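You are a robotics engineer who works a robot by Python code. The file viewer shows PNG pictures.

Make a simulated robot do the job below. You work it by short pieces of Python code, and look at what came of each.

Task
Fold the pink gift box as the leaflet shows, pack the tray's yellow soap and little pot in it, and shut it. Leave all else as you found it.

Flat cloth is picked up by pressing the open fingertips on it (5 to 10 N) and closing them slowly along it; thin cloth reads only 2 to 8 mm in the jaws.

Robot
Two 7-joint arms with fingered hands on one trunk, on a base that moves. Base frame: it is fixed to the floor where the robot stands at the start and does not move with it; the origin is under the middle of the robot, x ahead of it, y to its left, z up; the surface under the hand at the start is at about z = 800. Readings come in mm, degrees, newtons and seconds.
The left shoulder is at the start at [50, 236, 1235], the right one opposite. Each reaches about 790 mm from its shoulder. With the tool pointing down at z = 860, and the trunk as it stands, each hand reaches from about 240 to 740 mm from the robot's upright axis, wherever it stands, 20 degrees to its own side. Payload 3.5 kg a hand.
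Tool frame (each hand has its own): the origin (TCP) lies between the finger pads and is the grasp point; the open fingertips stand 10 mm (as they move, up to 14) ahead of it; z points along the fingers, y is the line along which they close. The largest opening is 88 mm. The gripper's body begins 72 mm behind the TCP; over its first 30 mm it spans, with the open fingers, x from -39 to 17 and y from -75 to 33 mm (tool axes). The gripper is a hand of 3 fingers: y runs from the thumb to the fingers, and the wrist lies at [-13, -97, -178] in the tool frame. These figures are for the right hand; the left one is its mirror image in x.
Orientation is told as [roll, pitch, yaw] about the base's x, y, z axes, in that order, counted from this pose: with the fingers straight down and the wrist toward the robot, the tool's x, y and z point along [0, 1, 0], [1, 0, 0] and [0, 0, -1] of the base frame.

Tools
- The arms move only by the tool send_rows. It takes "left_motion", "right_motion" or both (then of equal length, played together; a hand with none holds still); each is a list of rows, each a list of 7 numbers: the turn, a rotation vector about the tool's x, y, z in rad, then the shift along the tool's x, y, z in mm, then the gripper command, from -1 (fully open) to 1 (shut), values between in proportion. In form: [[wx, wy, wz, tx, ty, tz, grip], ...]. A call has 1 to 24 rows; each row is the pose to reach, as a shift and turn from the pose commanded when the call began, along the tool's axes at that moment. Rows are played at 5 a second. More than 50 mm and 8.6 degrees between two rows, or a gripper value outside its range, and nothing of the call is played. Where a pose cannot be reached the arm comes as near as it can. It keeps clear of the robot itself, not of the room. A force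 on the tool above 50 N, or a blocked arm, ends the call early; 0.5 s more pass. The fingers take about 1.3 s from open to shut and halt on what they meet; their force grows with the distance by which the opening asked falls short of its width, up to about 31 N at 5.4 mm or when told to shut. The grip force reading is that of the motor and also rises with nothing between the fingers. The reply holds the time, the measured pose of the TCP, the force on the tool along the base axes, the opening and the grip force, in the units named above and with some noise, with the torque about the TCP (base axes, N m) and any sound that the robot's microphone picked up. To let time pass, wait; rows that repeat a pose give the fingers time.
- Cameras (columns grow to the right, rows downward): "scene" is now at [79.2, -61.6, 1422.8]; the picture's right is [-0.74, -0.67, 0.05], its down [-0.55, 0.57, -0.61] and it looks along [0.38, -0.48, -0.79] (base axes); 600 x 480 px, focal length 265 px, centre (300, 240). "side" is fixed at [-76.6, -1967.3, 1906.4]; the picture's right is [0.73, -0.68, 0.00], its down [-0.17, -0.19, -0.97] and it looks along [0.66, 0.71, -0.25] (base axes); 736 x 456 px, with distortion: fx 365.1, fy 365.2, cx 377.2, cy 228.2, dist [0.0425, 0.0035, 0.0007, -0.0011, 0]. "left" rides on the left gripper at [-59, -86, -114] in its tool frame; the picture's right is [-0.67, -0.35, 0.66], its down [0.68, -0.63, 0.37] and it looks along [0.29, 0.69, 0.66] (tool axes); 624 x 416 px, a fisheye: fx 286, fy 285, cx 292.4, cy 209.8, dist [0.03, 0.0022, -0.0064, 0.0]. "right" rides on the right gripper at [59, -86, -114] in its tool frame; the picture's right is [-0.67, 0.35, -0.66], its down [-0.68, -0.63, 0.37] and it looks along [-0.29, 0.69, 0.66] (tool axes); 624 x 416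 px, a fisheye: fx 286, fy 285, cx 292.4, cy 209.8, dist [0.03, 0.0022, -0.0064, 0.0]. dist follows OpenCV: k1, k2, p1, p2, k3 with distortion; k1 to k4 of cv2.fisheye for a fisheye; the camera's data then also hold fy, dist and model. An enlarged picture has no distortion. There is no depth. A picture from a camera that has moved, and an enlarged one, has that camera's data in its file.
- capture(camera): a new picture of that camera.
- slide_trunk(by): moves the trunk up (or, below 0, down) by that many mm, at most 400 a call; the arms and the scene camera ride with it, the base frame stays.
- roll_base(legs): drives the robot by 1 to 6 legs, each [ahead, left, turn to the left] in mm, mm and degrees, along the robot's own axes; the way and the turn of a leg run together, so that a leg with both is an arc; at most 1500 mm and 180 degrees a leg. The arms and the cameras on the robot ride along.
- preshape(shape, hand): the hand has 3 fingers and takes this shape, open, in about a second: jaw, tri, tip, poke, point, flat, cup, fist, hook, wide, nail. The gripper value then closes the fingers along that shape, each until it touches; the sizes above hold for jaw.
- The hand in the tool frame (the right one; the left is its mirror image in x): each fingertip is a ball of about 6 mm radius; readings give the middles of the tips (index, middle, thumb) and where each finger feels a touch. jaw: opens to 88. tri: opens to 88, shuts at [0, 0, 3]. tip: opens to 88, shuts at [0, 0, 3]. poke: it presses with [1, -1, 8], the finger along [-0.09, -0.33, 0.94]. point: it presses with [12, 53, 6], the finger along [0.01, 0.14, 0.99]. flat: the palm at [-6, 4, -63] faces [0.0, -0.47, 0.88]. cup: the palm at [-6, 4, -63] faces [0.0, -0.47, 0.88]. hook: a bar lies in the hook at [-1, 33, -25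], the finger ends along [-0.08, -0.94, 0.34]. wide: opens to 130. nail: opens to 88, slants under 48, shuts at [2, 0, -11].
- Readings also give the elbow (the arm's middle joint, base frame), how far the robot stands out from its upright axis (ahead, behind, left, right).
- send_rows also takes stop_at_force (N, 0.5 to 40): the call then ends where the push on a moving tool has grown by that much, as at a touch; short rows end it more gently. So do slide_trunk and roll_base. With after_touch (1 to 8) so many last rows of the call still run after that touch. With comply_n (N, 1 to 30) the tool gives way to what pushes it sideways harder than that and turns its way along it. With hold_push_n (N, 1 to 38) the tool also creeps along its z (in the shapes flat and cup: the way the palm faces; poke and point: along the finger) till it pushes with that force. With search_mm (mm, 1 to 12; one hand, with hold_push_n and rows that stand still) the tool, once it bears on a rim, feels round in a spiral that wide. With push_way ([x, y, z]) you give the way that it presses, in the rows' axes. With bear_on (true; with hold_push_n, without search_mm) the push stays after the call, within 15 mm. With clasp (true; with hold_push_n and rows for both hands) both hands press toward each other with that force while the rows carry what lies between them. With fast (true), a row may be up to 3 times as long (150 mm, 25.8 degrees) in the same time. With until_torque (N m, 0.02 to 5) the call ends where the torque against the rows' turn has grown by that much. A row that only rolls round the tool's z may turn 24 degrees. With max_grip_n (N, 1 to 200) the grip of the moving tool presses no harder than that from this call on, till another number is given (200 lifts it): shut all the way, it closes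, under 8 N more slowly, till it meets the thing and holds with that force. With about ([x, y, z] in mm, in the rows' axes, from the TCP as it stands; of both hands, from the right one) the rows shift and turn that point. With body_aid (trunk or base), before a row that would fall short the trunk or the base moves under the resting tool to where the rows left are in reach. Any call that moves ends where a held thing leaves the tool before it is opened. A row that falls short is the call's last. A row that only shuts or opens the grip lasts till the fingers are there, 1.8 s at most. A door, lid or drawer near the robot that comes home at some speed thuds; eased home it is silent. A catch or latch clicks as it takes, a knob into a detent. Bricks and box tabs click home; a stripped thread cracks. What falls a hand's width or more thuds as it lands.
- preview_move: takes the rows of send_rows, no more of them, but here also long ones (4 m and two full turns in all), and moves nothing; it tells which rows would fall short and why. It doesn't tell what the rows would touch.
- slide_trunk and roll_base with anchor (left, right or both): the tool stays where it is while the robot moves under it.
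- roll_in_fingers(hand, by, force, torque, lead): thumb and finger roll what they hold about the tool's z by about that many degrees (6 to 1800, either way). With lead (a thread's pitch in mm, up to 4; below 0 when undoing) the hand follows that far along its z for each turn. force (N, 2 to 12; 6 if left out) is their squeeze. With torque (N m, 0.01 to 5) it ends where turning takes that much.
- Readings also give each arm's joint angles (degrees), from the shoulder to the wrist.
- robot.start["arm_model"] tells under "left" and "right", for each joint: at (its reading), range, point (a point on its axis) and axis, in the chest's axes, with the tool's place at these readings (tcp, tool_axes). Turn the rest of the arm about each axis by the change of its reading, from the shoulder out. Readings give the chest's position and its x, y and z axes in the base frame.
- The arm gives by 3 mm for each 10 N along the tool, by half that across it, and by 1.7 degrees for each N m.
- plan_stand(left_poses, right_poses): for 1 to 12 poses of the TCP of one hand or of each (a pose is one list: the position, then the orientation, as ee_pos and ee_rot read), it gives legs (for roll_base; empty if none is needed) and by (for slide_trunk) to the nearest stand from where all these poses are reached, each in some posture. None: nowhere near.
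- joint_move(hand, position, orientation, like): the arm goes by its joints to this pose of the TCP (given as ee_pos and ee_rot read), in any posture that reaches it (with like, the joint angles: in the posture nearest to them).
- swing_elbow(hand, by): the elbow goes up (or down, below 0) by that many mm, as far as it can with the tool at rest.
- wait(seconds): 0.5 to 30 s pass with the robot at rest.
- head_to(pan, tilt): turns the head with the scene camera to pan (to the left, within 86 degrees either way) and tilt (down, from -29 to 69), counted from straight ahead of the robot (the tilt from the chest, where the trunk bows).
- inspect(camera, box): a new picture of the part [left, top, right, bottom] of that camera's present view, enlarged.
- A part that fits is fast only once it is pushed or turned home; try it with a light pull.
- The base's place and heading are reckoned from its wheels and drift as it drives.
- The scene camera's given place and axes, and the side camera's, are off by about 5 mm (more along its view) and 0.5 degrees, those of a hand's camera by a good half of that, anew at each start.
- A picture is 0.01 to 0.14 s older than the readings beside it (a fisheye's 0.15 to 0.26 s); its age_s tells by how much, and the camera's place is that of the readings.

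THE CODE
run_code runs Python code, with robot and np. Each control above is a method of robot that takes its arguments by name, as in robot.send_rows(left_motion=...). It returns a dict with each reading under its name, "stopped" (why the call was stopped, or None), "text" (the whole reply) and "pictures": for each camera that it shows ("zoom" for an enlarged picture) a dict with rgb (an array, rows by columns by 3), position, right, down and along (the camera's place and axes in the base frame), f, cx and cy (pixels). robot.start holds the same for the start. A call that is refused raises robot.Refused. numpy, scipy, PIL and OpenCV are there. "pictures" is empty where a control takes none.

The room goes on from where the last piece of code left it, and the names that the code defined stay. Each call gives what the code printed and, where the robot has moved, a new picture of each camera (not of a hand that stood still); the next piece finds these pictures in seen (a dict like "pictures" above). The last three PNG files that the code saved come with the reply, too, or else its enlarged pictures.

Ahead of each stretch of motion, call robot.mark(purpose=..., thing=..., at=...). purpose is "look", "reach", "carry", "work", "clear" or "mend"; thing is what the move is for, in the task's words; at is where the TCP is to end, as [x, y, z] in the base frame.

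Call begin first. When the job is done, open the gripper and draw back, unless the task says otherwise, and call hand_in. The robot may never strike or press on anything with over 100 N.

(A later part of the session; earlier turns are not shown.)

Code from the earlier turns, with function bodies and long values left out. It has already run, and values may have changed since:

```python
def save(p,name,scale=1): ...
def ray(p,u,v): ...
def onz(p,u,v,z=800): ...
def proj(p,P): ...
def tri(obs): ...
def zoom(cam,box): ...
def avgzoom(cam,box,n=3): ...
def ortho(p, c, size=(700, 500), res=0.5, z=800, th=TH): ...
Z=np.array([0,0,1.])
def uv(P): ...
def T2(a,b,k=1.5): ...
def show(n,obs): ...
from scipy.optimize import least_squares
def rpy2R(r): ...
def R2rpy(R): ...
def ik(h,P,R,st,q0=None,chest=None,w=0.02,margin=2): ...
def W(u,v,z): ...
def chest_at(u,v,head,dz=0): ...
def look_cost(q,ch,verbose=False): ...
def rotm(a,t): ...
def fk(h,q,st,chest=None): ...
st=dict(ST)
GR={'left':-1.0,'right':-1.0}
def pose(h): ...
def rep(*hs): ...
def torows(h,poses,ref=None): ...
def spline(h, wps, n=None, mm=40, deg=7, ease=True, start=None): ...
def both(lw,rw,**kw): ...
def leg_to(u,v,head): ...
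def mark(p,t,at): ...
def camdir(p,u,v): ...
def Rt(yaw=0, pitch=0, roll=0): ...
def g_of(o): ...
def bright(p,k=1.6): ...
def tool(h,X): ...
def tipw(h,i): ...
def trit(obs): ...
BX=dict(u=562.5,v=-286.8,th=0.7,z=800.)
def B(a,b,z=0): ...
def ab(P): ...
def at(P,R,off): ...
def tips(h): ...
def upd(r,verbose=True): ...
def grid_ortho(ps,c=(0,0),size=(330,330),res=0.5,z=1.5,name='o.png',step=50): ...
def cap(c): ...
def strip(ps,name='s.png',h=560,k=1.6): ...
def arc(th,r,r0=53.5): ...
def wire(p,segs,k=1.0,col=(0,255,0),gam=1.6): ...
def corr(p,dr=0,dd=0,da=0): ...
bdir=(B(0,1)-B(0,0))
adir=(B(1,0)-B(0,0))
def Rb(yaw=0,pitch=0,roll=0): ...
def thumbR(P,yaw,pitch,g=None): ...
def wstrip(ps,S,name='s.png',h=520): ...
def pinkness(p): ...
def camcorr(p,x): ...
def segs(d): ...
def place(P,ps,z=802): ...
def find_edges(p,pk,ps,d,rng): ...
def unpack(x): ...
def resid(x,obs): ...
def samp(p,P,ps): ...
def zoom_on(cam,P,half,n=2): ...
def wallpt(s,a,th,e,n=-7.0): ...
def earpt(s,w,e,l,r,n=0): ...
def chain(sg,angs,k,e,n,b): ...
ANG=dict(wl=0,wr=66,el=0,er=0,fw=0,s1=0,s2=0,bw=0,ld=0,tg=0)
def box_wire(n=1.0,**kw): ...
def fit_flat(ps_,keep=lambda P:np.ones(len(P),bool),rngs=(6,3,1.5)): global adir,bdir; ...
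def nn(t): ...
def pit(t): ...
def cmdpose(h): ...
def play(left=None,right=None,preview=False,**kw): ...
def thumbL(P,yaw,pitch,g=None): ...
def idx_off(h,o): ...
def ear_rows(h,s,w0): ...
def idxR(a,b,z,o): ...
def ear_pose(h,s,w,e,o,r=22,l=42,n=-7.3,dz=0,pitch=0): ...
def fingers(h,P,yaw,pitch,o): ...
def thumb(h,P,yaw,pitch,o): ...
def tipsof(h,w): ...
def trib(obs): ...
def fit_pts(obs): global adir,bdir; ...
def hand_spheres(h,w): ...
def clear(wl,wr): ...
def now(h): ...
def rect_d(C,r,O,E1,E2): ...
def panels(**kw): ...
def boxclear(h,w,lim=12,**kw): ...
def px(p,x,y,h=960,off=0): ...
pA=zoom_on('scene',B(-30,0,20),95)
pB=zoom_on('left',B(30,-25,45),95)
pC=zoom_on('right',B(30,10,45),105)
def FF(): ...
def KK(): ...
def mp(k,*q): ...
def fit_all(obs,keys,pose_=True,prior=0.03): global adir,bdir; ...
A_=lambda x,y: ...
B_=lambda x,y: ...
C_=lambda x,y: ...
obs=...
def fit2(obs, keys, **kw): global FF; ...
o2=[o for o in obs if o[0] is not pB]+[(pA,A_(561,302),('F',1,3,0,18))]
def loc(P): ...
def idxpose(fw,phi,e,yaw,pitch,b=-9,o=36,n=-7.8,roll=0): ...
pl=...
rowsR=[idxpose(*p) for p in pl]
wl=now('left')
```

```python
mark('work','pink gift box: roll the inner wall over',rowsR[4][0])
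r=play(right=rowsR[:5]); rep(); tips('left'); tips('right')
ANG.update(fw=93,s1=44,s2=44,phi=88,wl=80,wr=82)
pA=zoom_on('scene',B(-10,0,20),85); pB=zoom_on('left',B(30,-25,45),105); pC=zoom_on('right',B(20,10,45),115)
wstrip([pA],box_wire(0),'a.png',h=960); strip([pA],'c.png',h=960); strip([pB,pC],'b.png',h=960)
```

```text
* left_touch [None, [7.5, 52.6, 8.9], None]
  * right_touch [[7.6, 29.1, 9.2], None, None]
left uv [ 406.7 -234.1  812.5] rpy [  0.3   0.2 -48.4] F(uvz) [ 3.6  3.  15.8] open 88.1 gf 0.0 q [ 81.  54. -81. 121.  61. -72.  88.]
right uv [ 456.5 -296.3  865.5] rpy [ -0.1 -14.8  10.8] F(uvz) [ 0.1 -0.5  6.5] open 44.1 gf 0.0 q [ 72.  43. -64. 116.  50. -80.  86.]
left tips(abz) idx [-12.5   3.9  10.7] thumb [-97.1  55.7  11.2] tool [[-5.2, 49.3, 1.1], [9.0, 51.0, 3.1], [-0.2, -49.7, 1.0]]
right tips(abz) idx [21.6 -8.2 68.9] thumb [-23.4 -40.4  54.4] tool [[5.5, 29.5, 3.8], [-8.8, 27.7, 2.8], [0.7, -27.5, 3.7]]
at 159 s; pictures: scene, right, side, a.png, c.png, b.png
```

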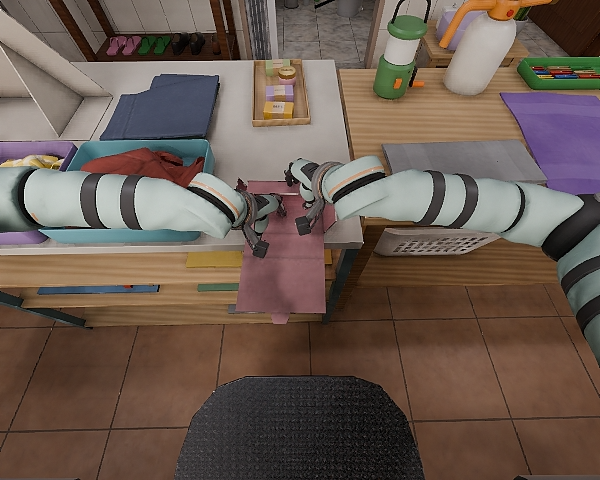

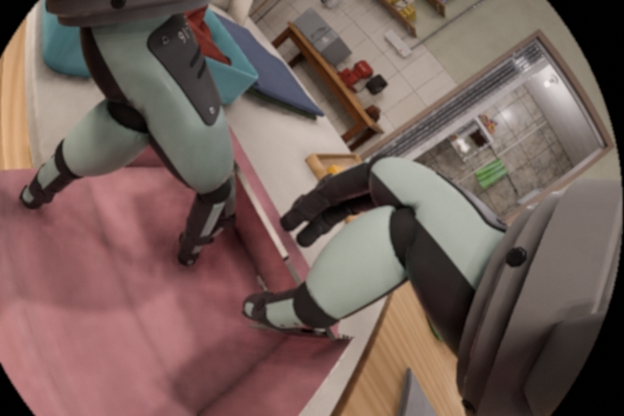

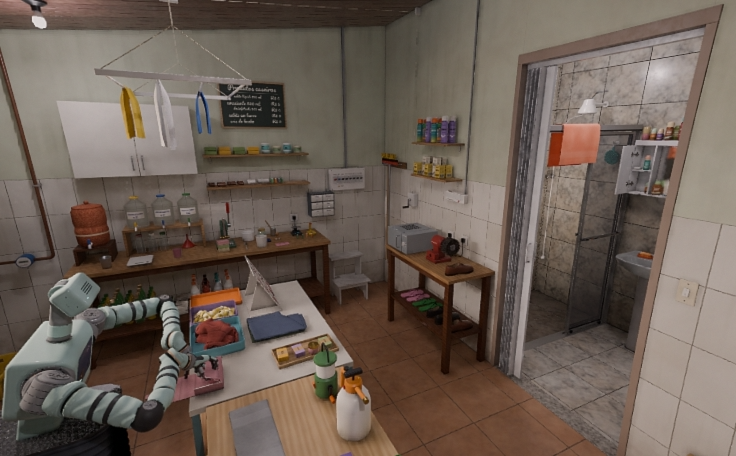

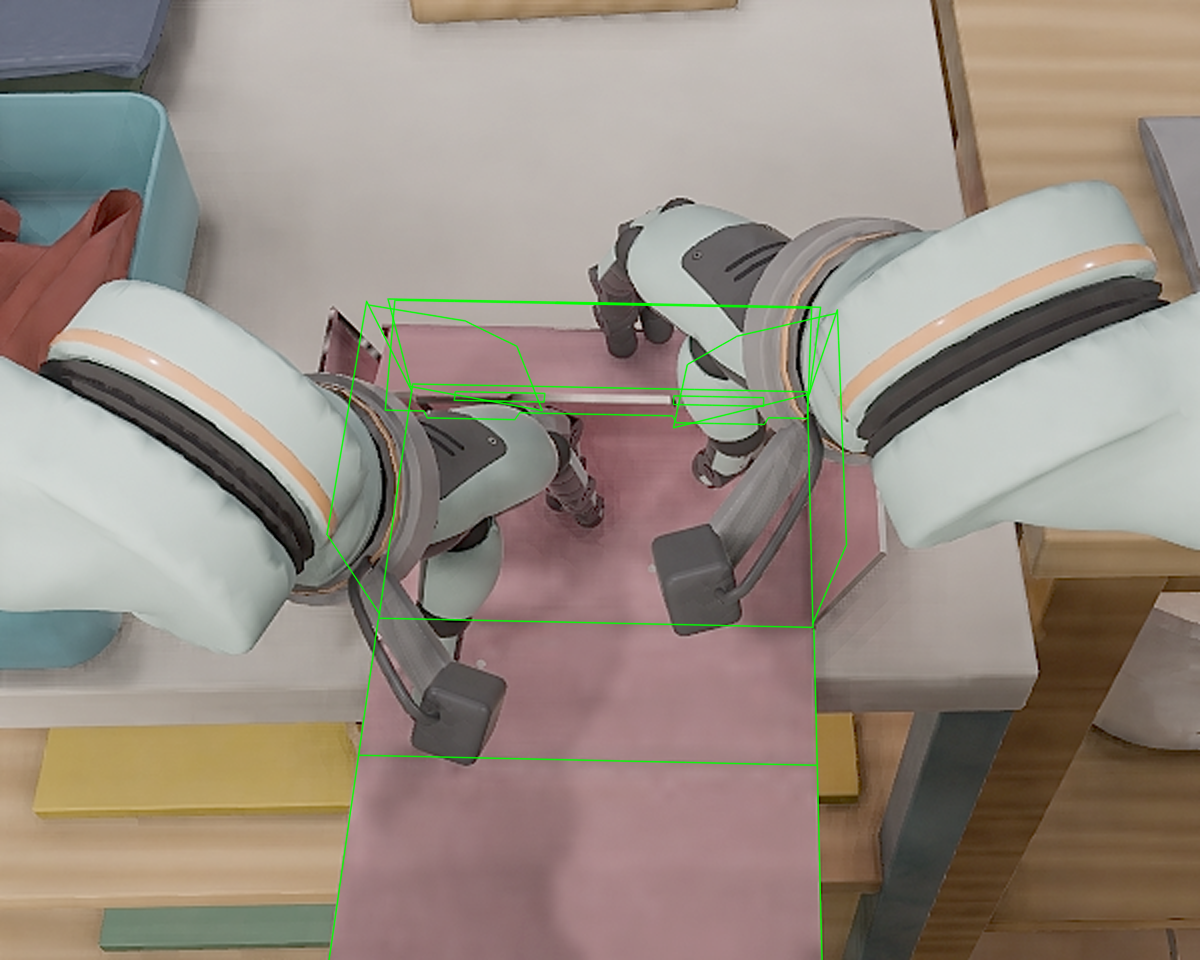

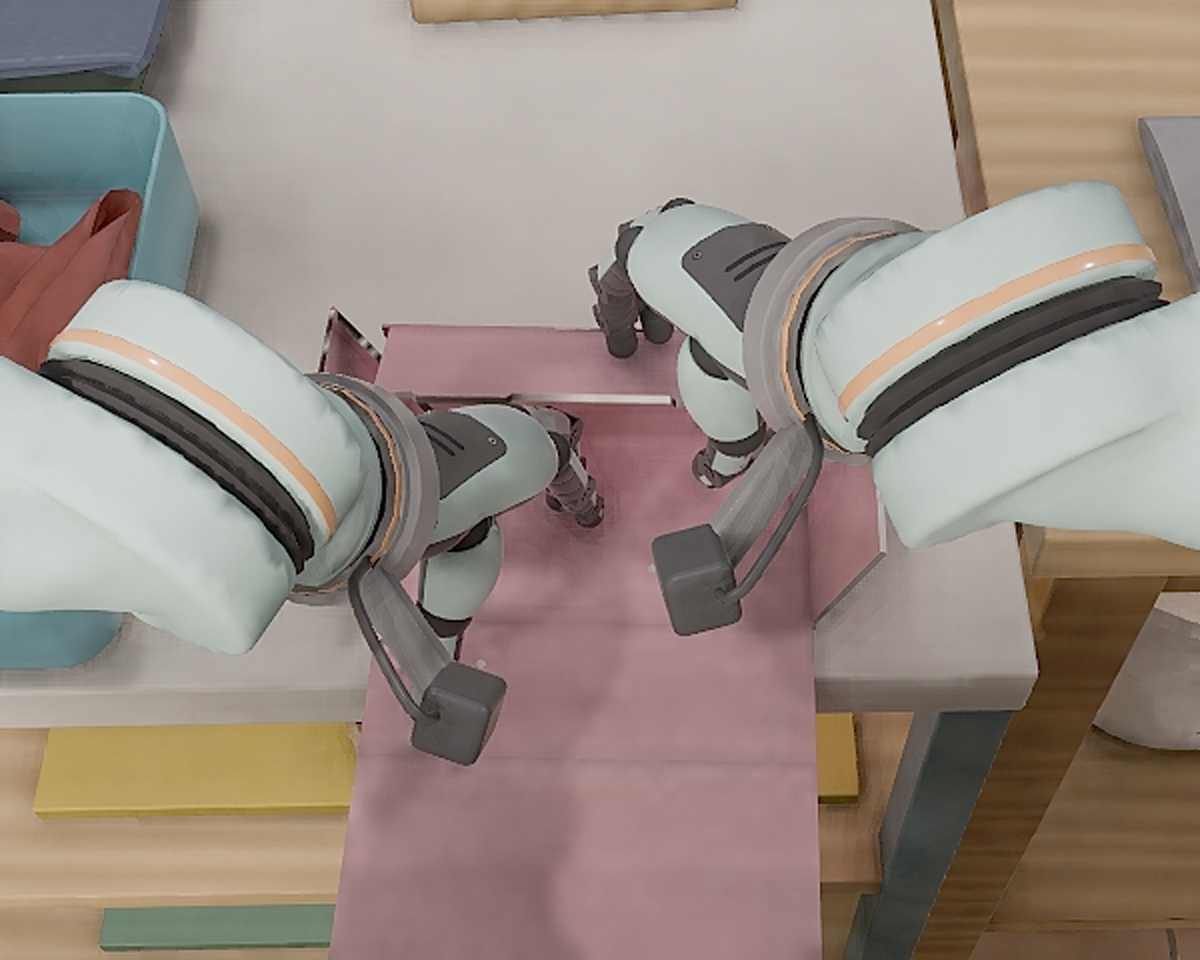

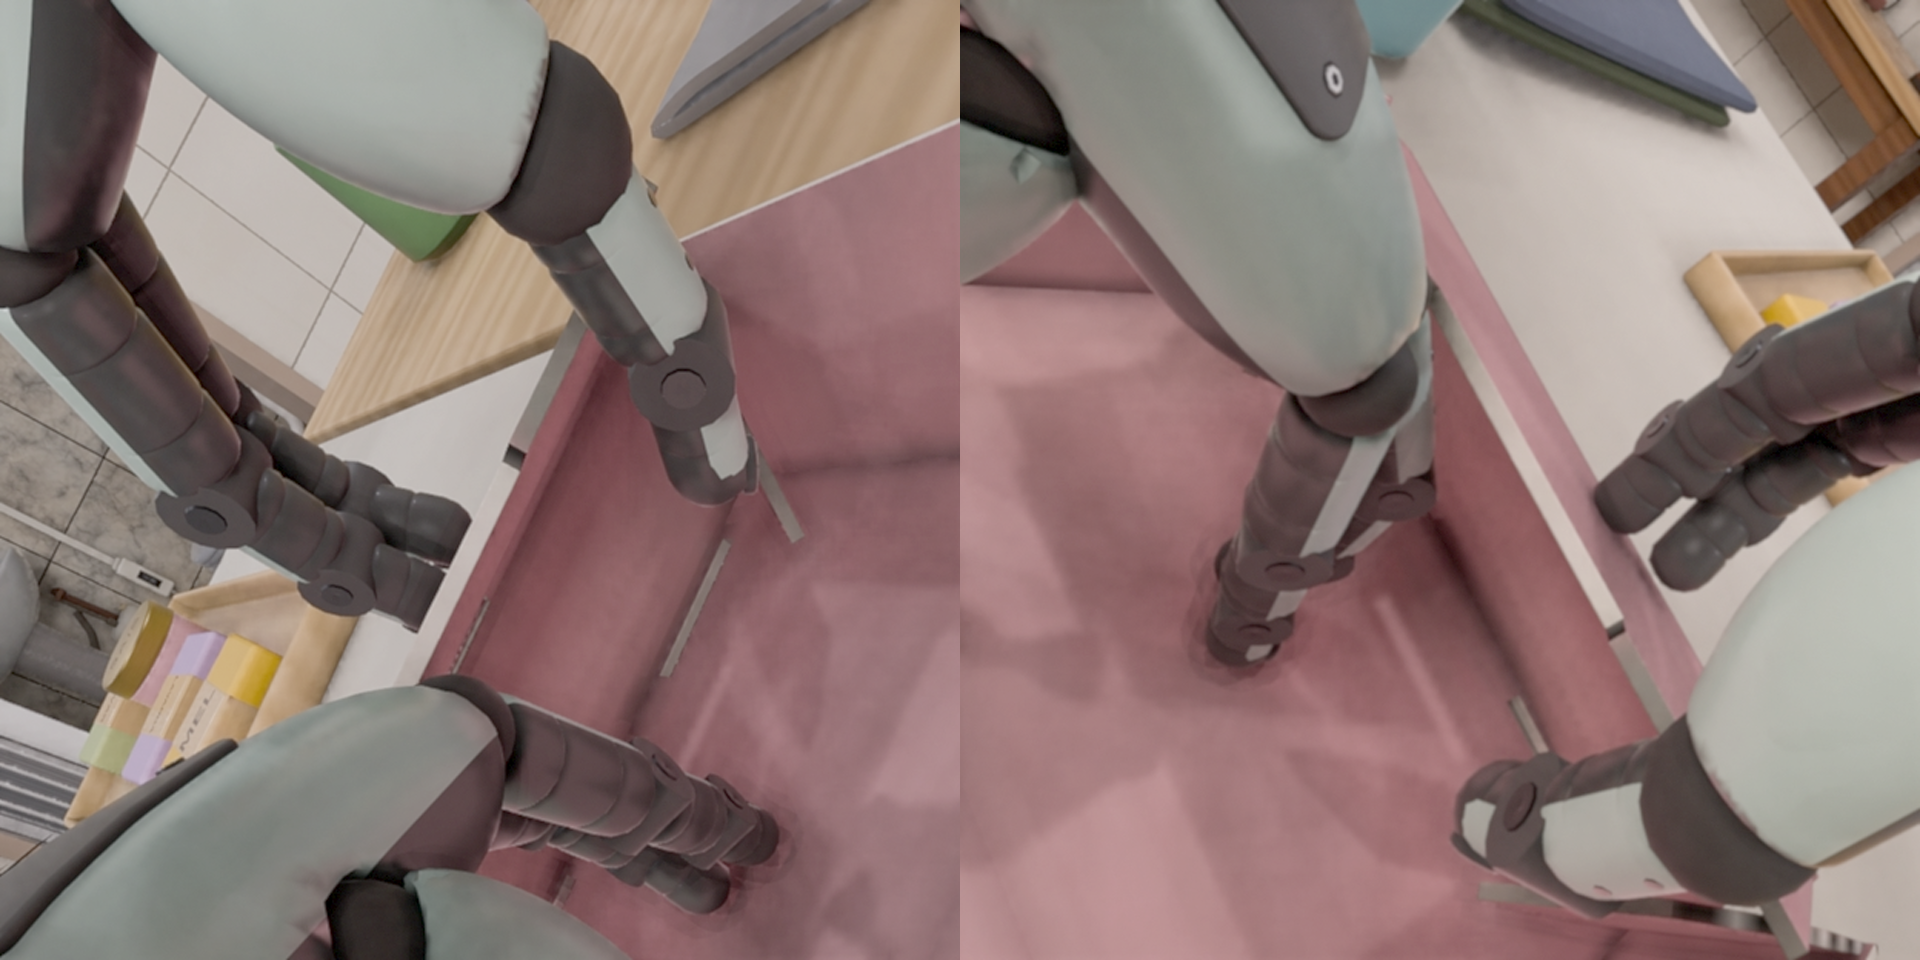

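```python
obs=[(pA,A_(814,628),('B',-56.8,-81.3,2)),(pA,A_(817,764),('B',-113.4,-81.7,2)),(pA,A_(357,757),('B',-113.4,81.7,2)),
(pA,A_(884,553),('wr',-54.6,53.4,0)),(pA,A_(332,310),('wl',53,53.4,0)),(pA,A_(385,327),('F',0,53.6,0,82.3)),
(pA,A_(514,398),('F',2,52,0,27.5)),(pA,A_(671,400),('F',2,52,0,-27.5)),
(pC,C_(1514,701),('B',50.4,-26.5,2)),(pC,C_(1480,891),('er',60.7,3.5,0)),(pC,C_(1615,624),('F',2,52,0,-27.5)),(pC,C_(1432,308),('F',2,52,0,27.5)),(pC,C_(1798,950),('F',2,52,0,-76)),(pC,C_(1874,946),('wr',53,53.4,0)),
(pB,B_(798,541),('er',60.7,3.5,0)),(pB,B_(510,464),('F',2,52,0,-27.5)),(pB,B_(486,600),('F',1,3,0,-18))]
ANG.update(fw=105,phi=55,er=140,el=135,wl=62,wr=62)
fit2(obs,['fw','phi','wl','wr','er']); tips('right'); print('e,n',loc(tipw('right',0)))
wstrip([pA],box_wire(0),'a.png',h=960); wstrip([pB,pC],box_wire(0),'b.png',h=960)
```

```text
pose [ 457.8 -268.6   -2.5] {'fw': 105.8, 'phi': 53.3, 'wl': 64.0, 'wr': 67.2, 'er': 148.0}
[0.5 0.6 0.7 0.  0.  0.  0.5 0.9 1.3 1.  0.9 3.3 0.2 1.4 2.9 2.3 5.5]
right tips(abz) idx [22.4 -7.9 68.9] thumb [-22.6 -40.2  54.4] tool [[5.5, 29.5, 3.8], [-8.8, 27.7, 2.8], [0.7, -27.5, 3.7]]
e,n (np.float64(18.5), np.float64(-5.6))
at 159 s; pictures: a.png, b.png
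```

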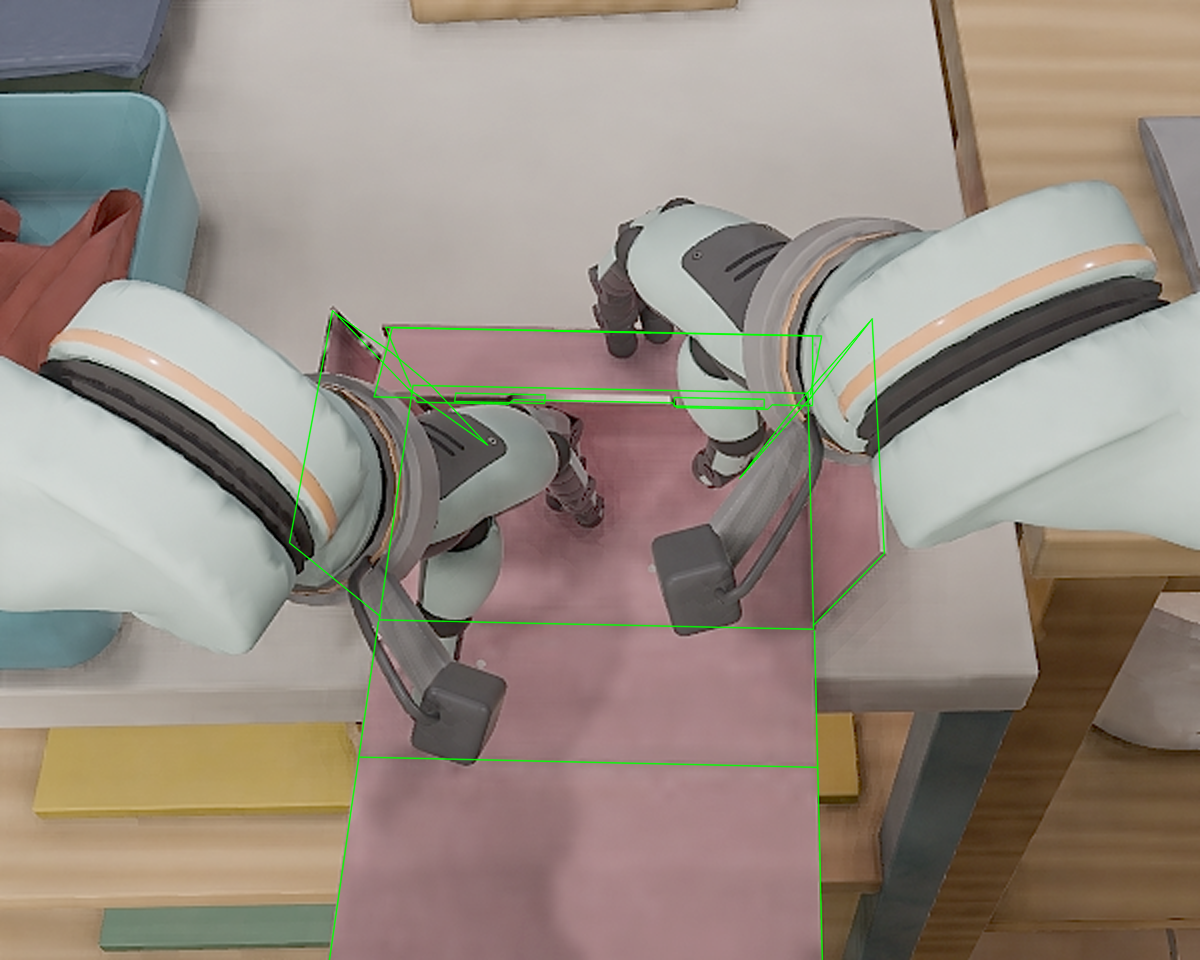

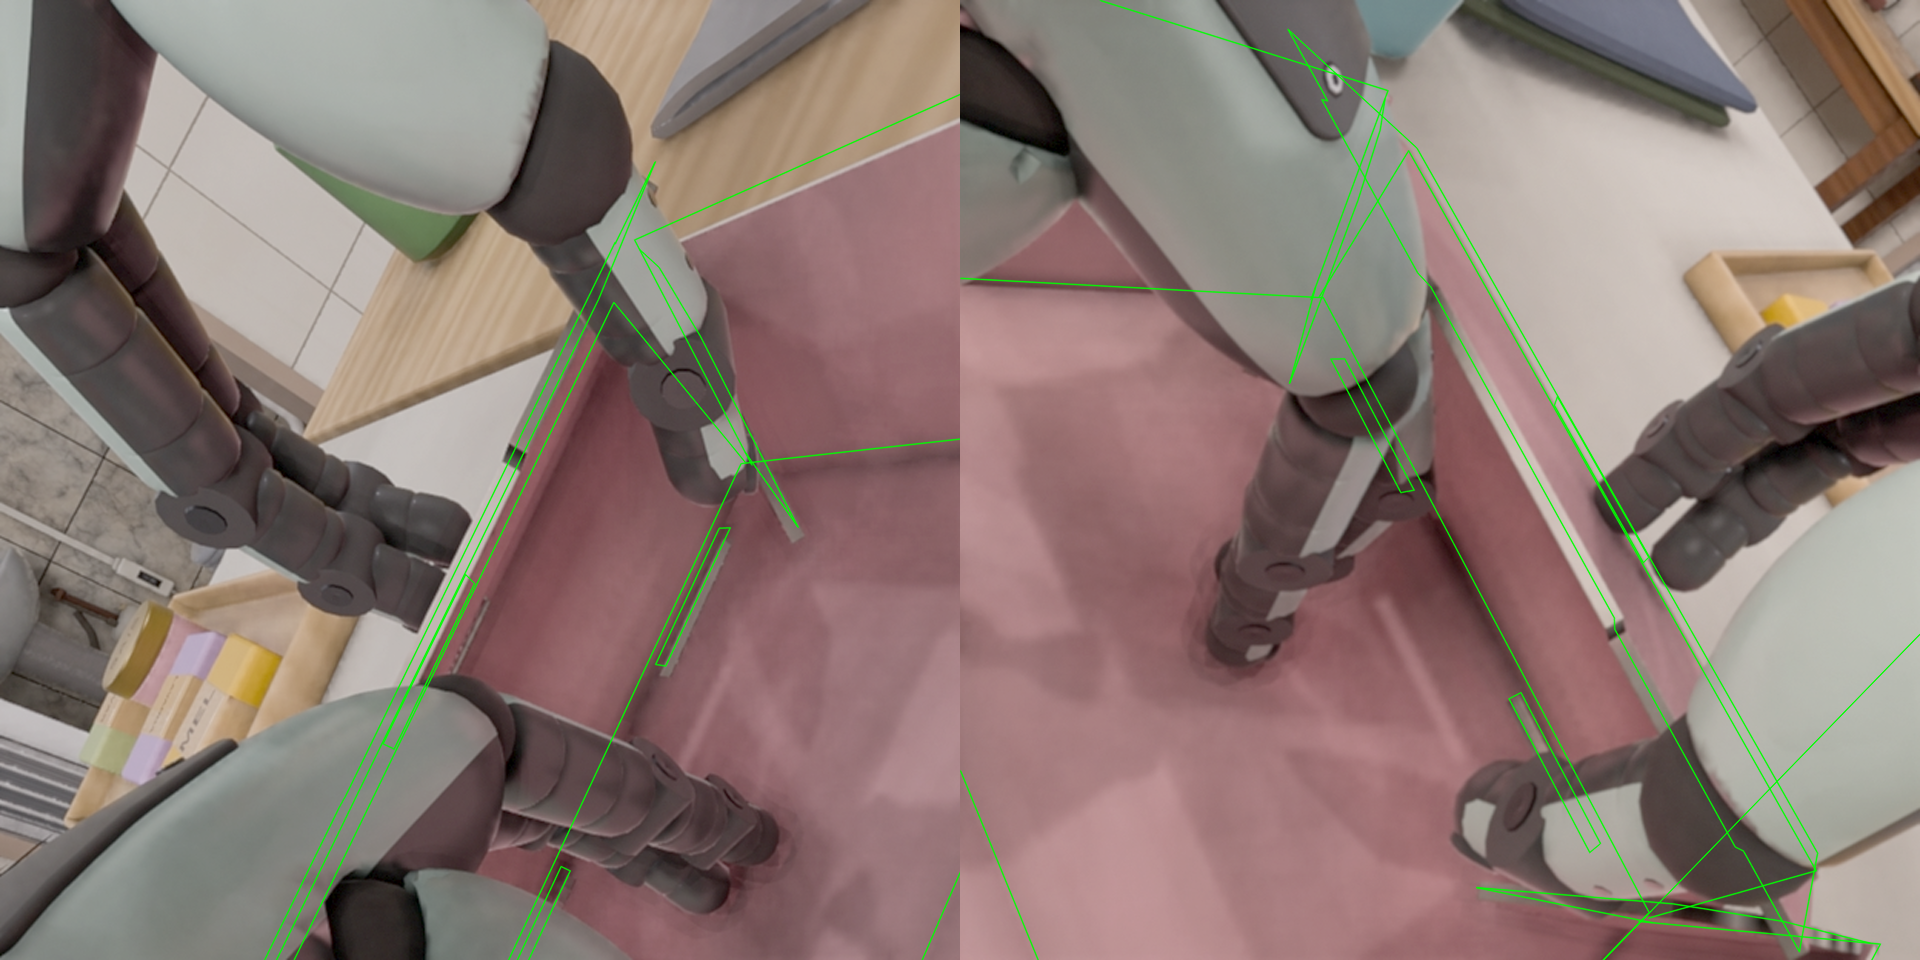

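```python
Pc,Rc=cmdpose('right')
rowsR=[(Pc+adir*da+Z*dz,Rc,GR['right']) for da,dz in[(0.5,-3),(5,-2.3),(10,-1.5),(13.5,-1)]]
mark('mend','pink gift box: front wall back upright',rowsR[-1][0])
r=play(right=rowsR); rep(); tips('right')
ANG.update(fw=92,s1=37,s2=37,phi=74,er=122,el=122,wl=66,wr=69)
pA=zoom_on('scene',B(-10,0,20),85); pB=zoom_on('left',B(30,-25,45),105); pC=zoom_on('right',B(20,10,45),125)
wstrip([pA],box_wire(0),'a.png',h=960); strip([pB,pC],'b.png',h=960)
```

```text
* left_touch [None, [7.4, 52.8, 9.5], None]
  * right_touch [[6.3, 24.0, 5.5], None, None]
left uv [ 407.1 -234.2  812.8] rpy [  0.4   0.2 -48.6] F(uvz) [ 3.4  2.6 16.7] open 88.1 gf 0.2 q [ 81.  54. -81. 121.  61. -72.  88.]
right uv [ 470.6 -295.7  864.6] rpy [ -0.1 -14.7  10.9] F(uvz) [0.1 0.1 3.9] open 43.7 gf 0.2 q [ 72.  42. -64. 113.  50. -77.  83.]
right tips(abz) idx [34.4 -8.8 68.4] thumb [ -8.5 -39.1  53.5] tool [[4.8, 27.0, 2.6], [-8.8, 27.7, 2.8], [0.7, -27.5, 3.7]]
at 160 s; pictures: scene, right, side, a.png, b.png
```

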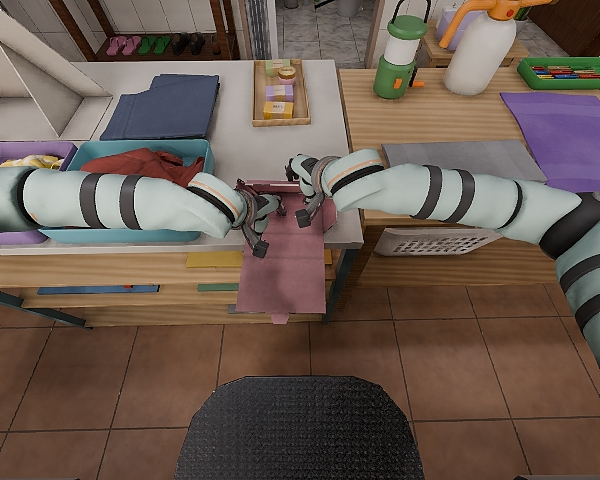

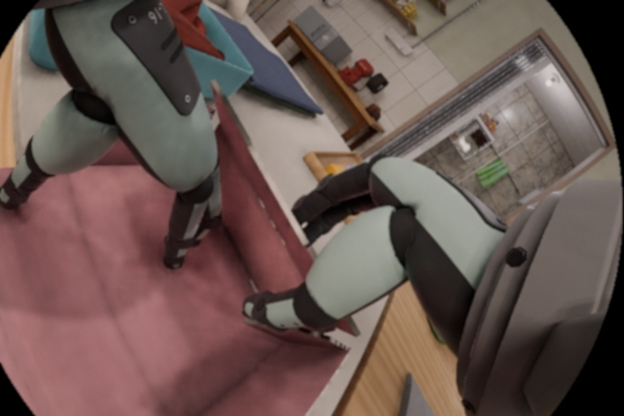

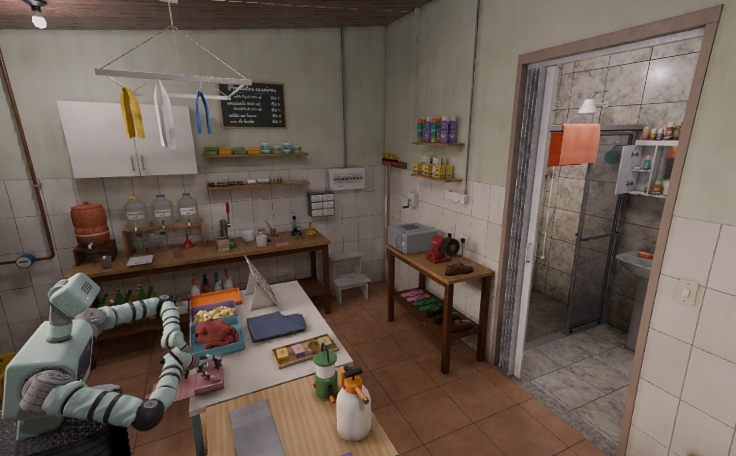

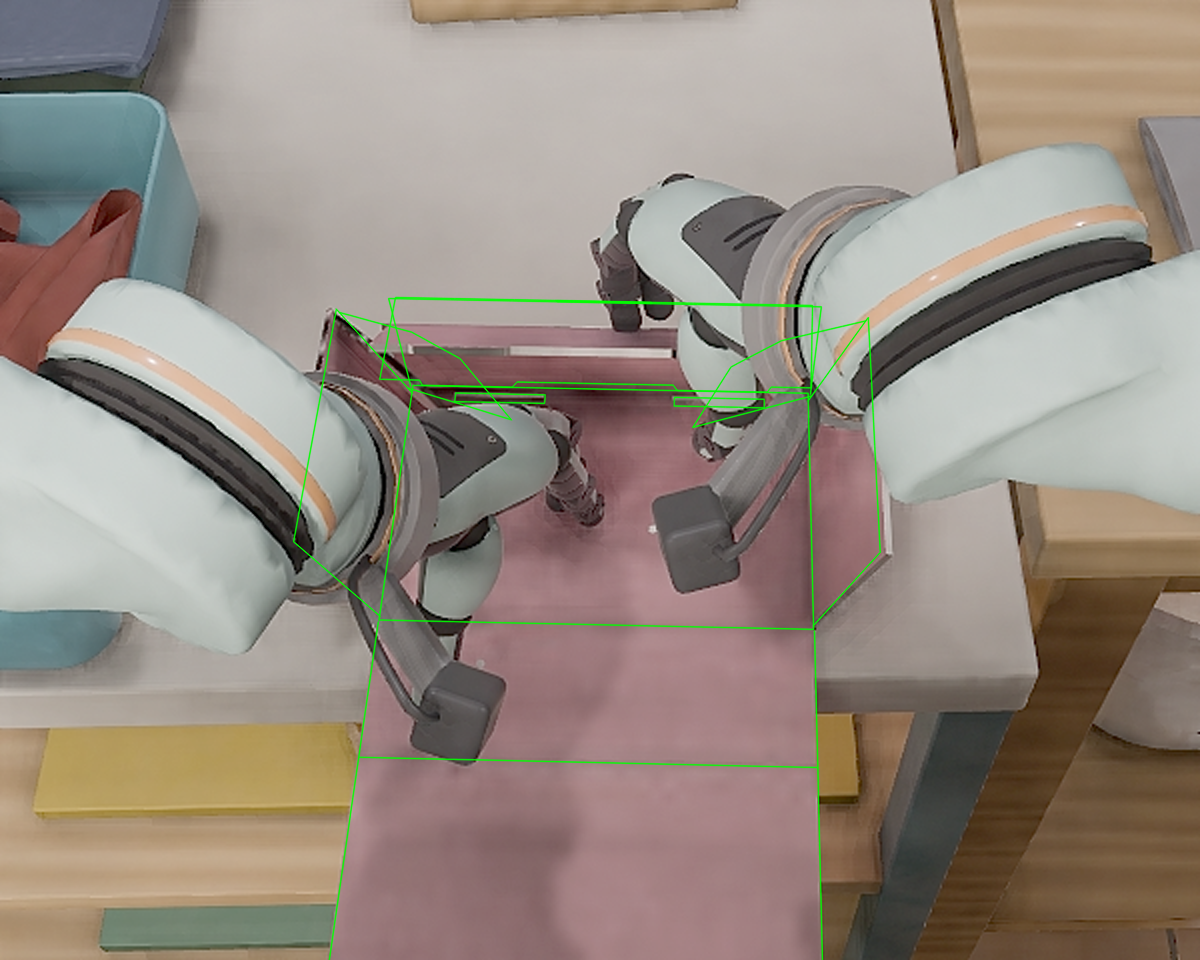

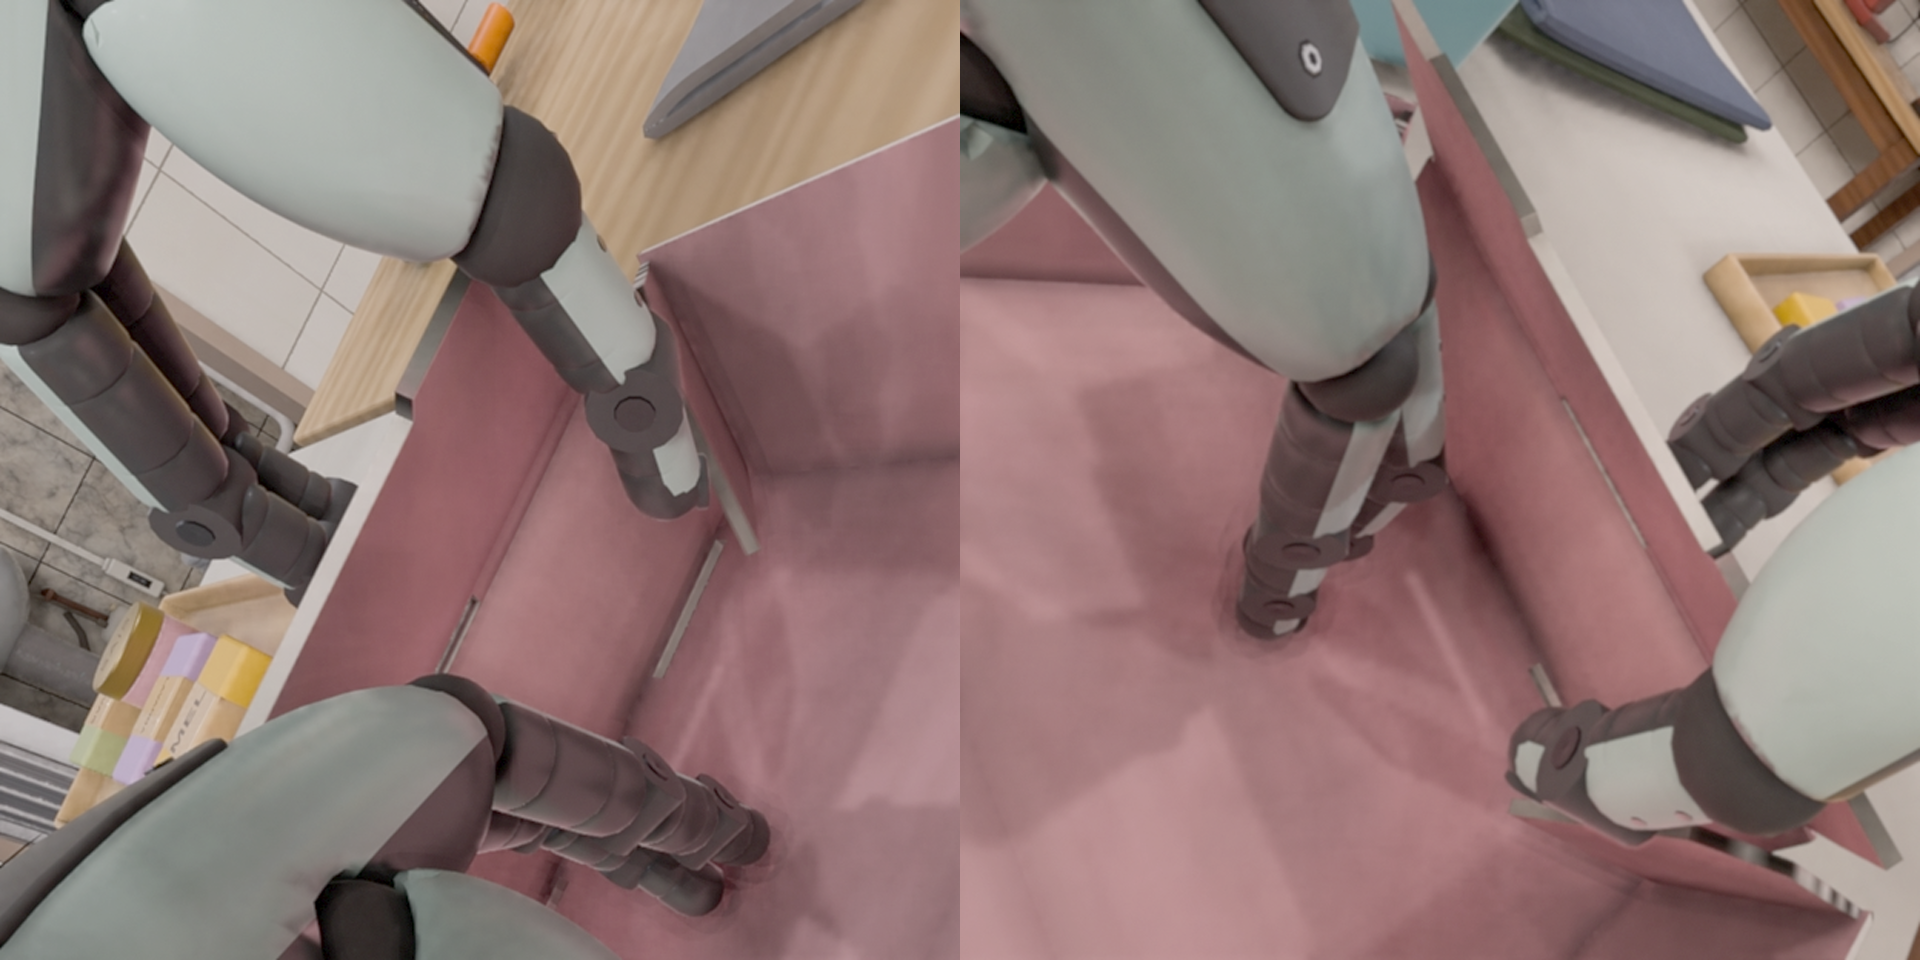

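```python
obs=[(pA,A_(814,628),('B',-56.8,-81.3,2)),(pA,A_(817,764),('B',-113.4,-81.7,2)),(pA,A_(357,757),('B',-113.4,81.7,2)),
(pA,A_(890,555),('wr',-54.6,53.4,0)),(pA,A_(330,311),('wl',53,53.4,0)),(pA,A_(385,325),('F',0,53.6,0,82.3)),
(pA,A_(512,350),('F',2,52,0,27.5)),(pA,A_(672,353),('F',2,52,0,-27.5)),
(pC,C_(1536,667),('B',50.4,-26.5,2)),(pC,C_(1511,808),('er',60.7,3.5,0)),(pC,C_(1533,237),('F',2,52,0,27.5)),(pC,C_(1711,553),('F',2,52,0,-27.5)),(pC,C_(1892,862),('F',2,52,0,-76)),(pC,C_(1868,912),('wr',53,53.4,0)),
(pC,C_(1565,401),('F',1,3,0,18)),(pC,C_(1646,545),('F',1,3,0,-18)),(pC,C_(1422,172),('F',0,53.6,0,82.3))]
ANG.update(fw=105,phi=30,er=140,el=140,wl=63,wr=65)
fit2(obs,['fw','phi','wl','wr','er']); tips('right'); print('e,n',loc(tipw('right',0)))
print(st['right_wrist_force'],{k:v for k,v in st.items() if 'orque' in k})
wstrip([pB,pC],box_wire(0),'b.png',h=960)
pD=zoom_on('scene',B(40,75,40),30); pE=zoom_on('right',B(40,-85,45),45); strip([pD,pE],'a.png',h=800)
```

```text
pose [ 458.2 -268.4   -2.3] {'fw': 107.3, 'phi': 32.9, 'wl': 63.3, 'wr': 64.9, 'er': 139.9}
[0.4 0.3 0.8 0.7 0.3 2.1 1.  0.8 0.2 0.6 0.6 0.8 1.8 1.7 1.1 0.9 3.3]
right tips(abz) idx [34.1 -9.  68.4] thumb [ -8.9 -39.3  53.5] tool [[4.8, 27.0, 2.6], [-8.8, 27.7, 2.8], [0.7, -27.5, 3.7]]
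e,n (np.float64(9.4), np.float64(-6.8))
[0.1, 0.1, 3.9] {'left_torque': [-0.55, -0.75, 0.27], 'right_torque': [0.05, -0.09, 0.0]}
at 160 s; pictures: b.png, a.png
```

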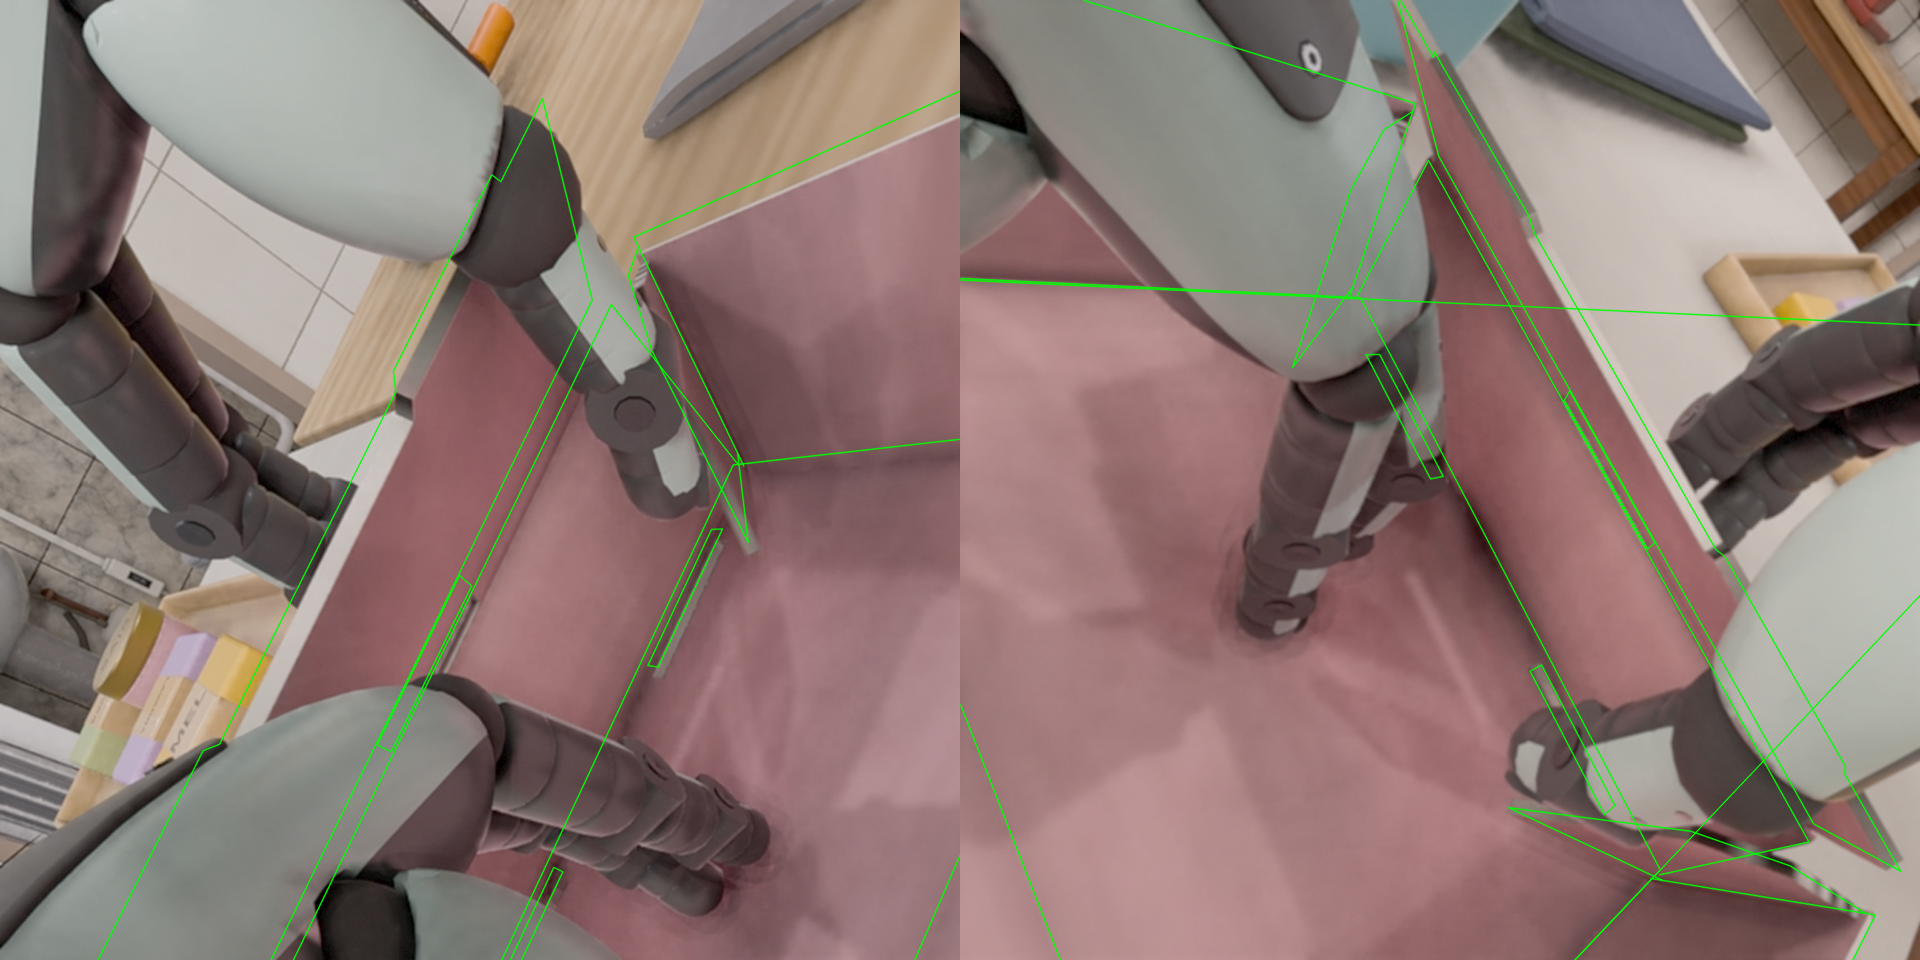

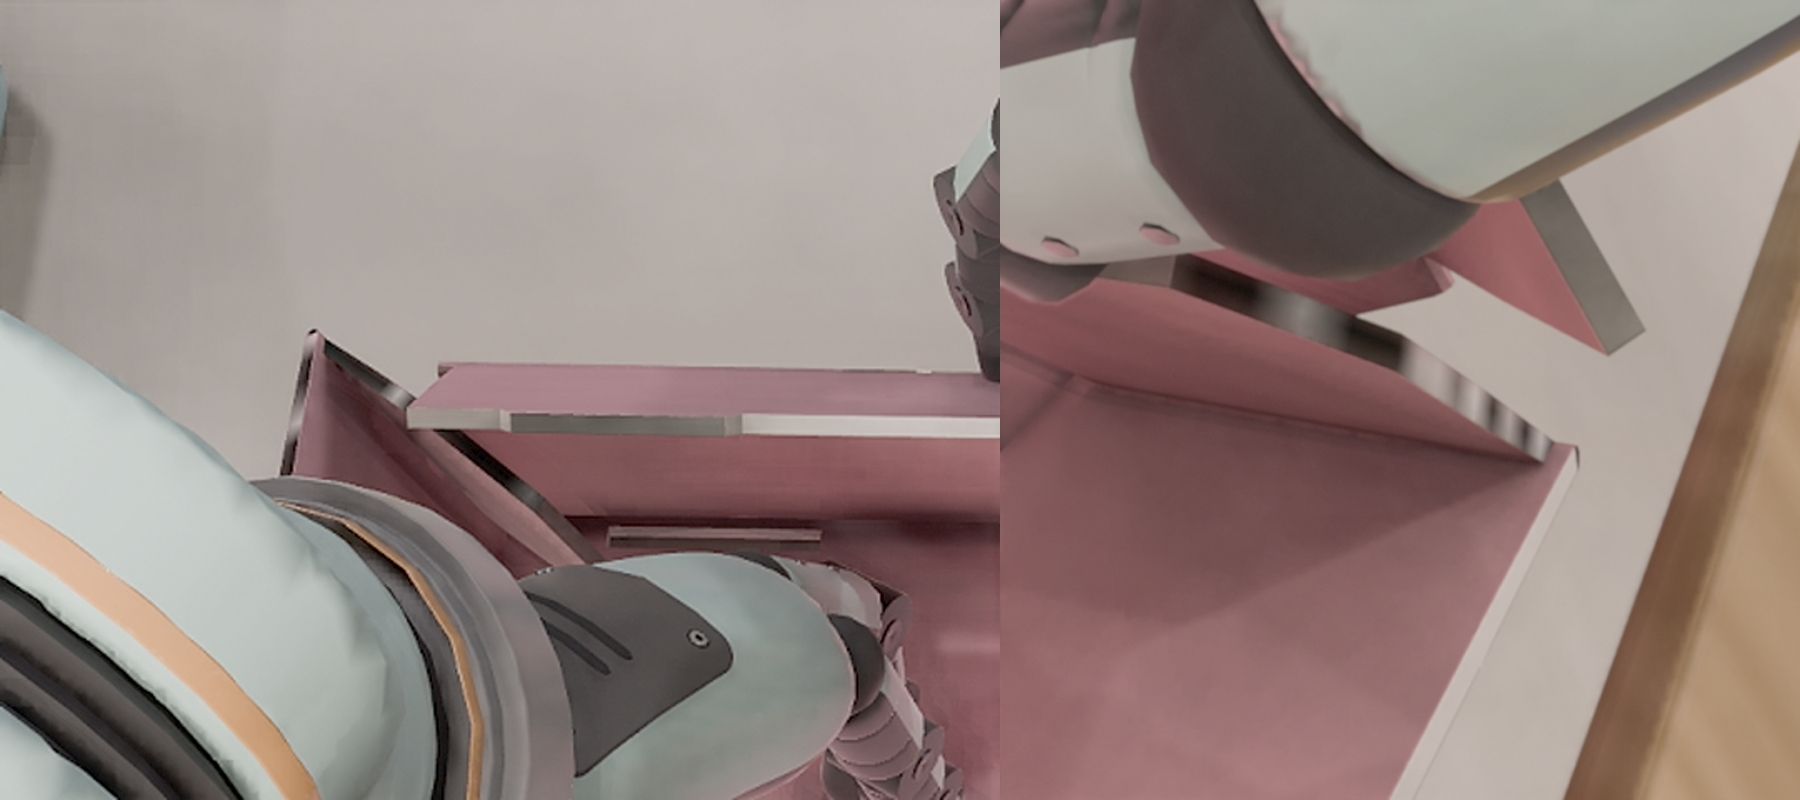

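```python
def fpose(h,P,yaw,pitch,o,roll=0):
    # index ball at P
    R=Rb(yaw,pitch,roll); return (at(P,R,[5.3 if h=='right' else -5.3,o/2+5.6,3.2-max(0,o-50)*0.04]),R,g_of(o))
path=[((41,-10,72),31,14,44,101,31,135),((52,-15,79),33,13,48,92,30,115),((66,-25,86),36,12,56,81,30,98),((82,-38,91),39,12,66,69,30,92),((95,-50,94),42,13,74,59,30,90),((101,-56,94),44,15,78,59,30,90)]
rowsR=[fpose('right',B(*p[0]),*p[1:4]) for p in path]
for p,w in zip(path,rowsR):
    print(p[0],[t.round(0) for t in tipsof('right',w)],clear(now('left'),w),boxclear('right',w,12,fw=p[4],s1=p[5]/2,s2=p[5]/2,er=p[6],wr=67))
t=play(right=rowsR,preview=True)
# the later poses
def Lpose(a,b,z,yaw,pitch,o,roll=0):
    R=Rb(yaw,pitch,roll); return (at(B(a,b,z),R,[2.2,o/2+5.8,3.3]),R,g_of(o))
for yaw,pitch,o,b in[(-80,-18,66,24),(-80,-12,66,22),(-75,-15,76,16),(-85,-15,60,28)]:
    for db,wl_ in((0,90),(24,65)):
        w=Lpose(-26,b+db,9+db/4,yaw,pitch,o); print(yaw,pitch,o,[t.round(0) for t in tipsof('left',w)],boxclear('left',w,10,fw=90,s1=45,s2=45,el=90,wl=wl_),ik('left',w[0],w[1],st)[0].round(0),round(ik('left',w[0],w[1],st)[1],1))
```

```text
(41, -10, 72) [array([ 44., -15.,  72.]), array([ -3., -43.,  60.])] (35, 20, 17) {'front': (10.5, 31), 'inner': (-1.2, 24), 'tabR': (7.5, 13)}
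(52, -15, 79) [array([ 55., -20.,  79.]), array([  6., -51.,  67.])] (48, 20, 17) {'inner': (1.2, 24)}
(66, -25, 86) [array([ 69., -29.,  86.]), array([ 15., -68.,  73.])] (69, 20, 17) {'inner': (3.0, 24), 'tabR': (11.4, 22)}
(82, -38, 91) [array([ 85., -42.,  91.]), array([ 26., -90.,  76.])] (93, 20, 17) {'inner': (3.0, 24), 'tabR': (3.1, 22)}
(95, -50, 94) [array([ 99., -54.,  93.]), array([  36., -110.,   75.])] (114, 20, 17) {'inner': (-2.1, 23), 'tabR': (-2.1, 23)}
(101, -56, 94) [array([105., -60.,  93.]), array([  42., -120.,   71.])] (124, 20, 17) {'inner': (3.3, 23), 'tabR': (2.9, 22)}
every row is in reach
-80 -18 66 [array([-28.,  24.,   9.]), array([-41.,  96.,  35.])] {'floor': (-0.1, 24), 'inner': (8.0, 26), 'wallL': (-2.8, 15)} [ 78.  48. -66.  99. 108. -84.   7.] 0.0
-80 -18 66 [array([-28.,  48.,  15.]), array([-41., 120.,  41.])] {'floor': (5.9, 24), 'inner': (9.3, 26), 'tabL': (6.5, 26), 'wallL': (2.8, 15)} [ 77.  52. -65. 100. 110. -84.   5.] 0.0
-80 -12 66 [array([-28.,  22.,   9.]), array([-41.,  96.,  27.])] {'floor': (-0.1, 24), 'inner': (9.1, 26), 'wallL': (-0.7, 15)} [ 74.  50. -63. 100. 106. -78.   2.] 0.0
-80 -12 66 [array([-28.,  46.,  15.]), array([-41., 120.,  33.])] {'floor': (5.9, 24), 'tabL': (7.8, 26), 'wallL': (1.0, 15)} [ 73.  53. -61. 102. 109. -78.   0.] 0.0
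-75 -15 76 [array([-28.,  16.,   9.]), array([-50.,  97.,  33.])] {'floor': (-0.1, 24), 'inner': (9.0, 26), 'wallL': (-1.9, 15)} [ 78.  50. -67. 102. 105. -78.  12.] 0.0
-75 -15 76 [array([-28.,  40.,  15.]), array([-50., 121.,  39.])] {'floor': (5.9, 24), 'tabL': (7.6, 27), 'wallL': (2.6, 15)} [ 76.  54. -65. 103. 107. -79.   9.] 0.0
-85 -15 60 [array([-28.,  28.,   9.]), array([-34.,  96.,  29.])] {'floor': (-0.1, 24), 'inner': (9.1, 26), 'wallL': (-0.8, 15)} [ 75.  48. -62.  98. 110. -83.  -1.] 0.0
-85 -15 60 [array([-28.,  52.,  15.]), array([-34., 120.,  35.])] {'floor': (5.9, 24), 'tabL': (7.4, 26), 'wallL': (1.6, 15)} [ 74.  51. -61.  99. 112. -84.  -3.] 0.0
at 160 s; pictures: scene, side
```

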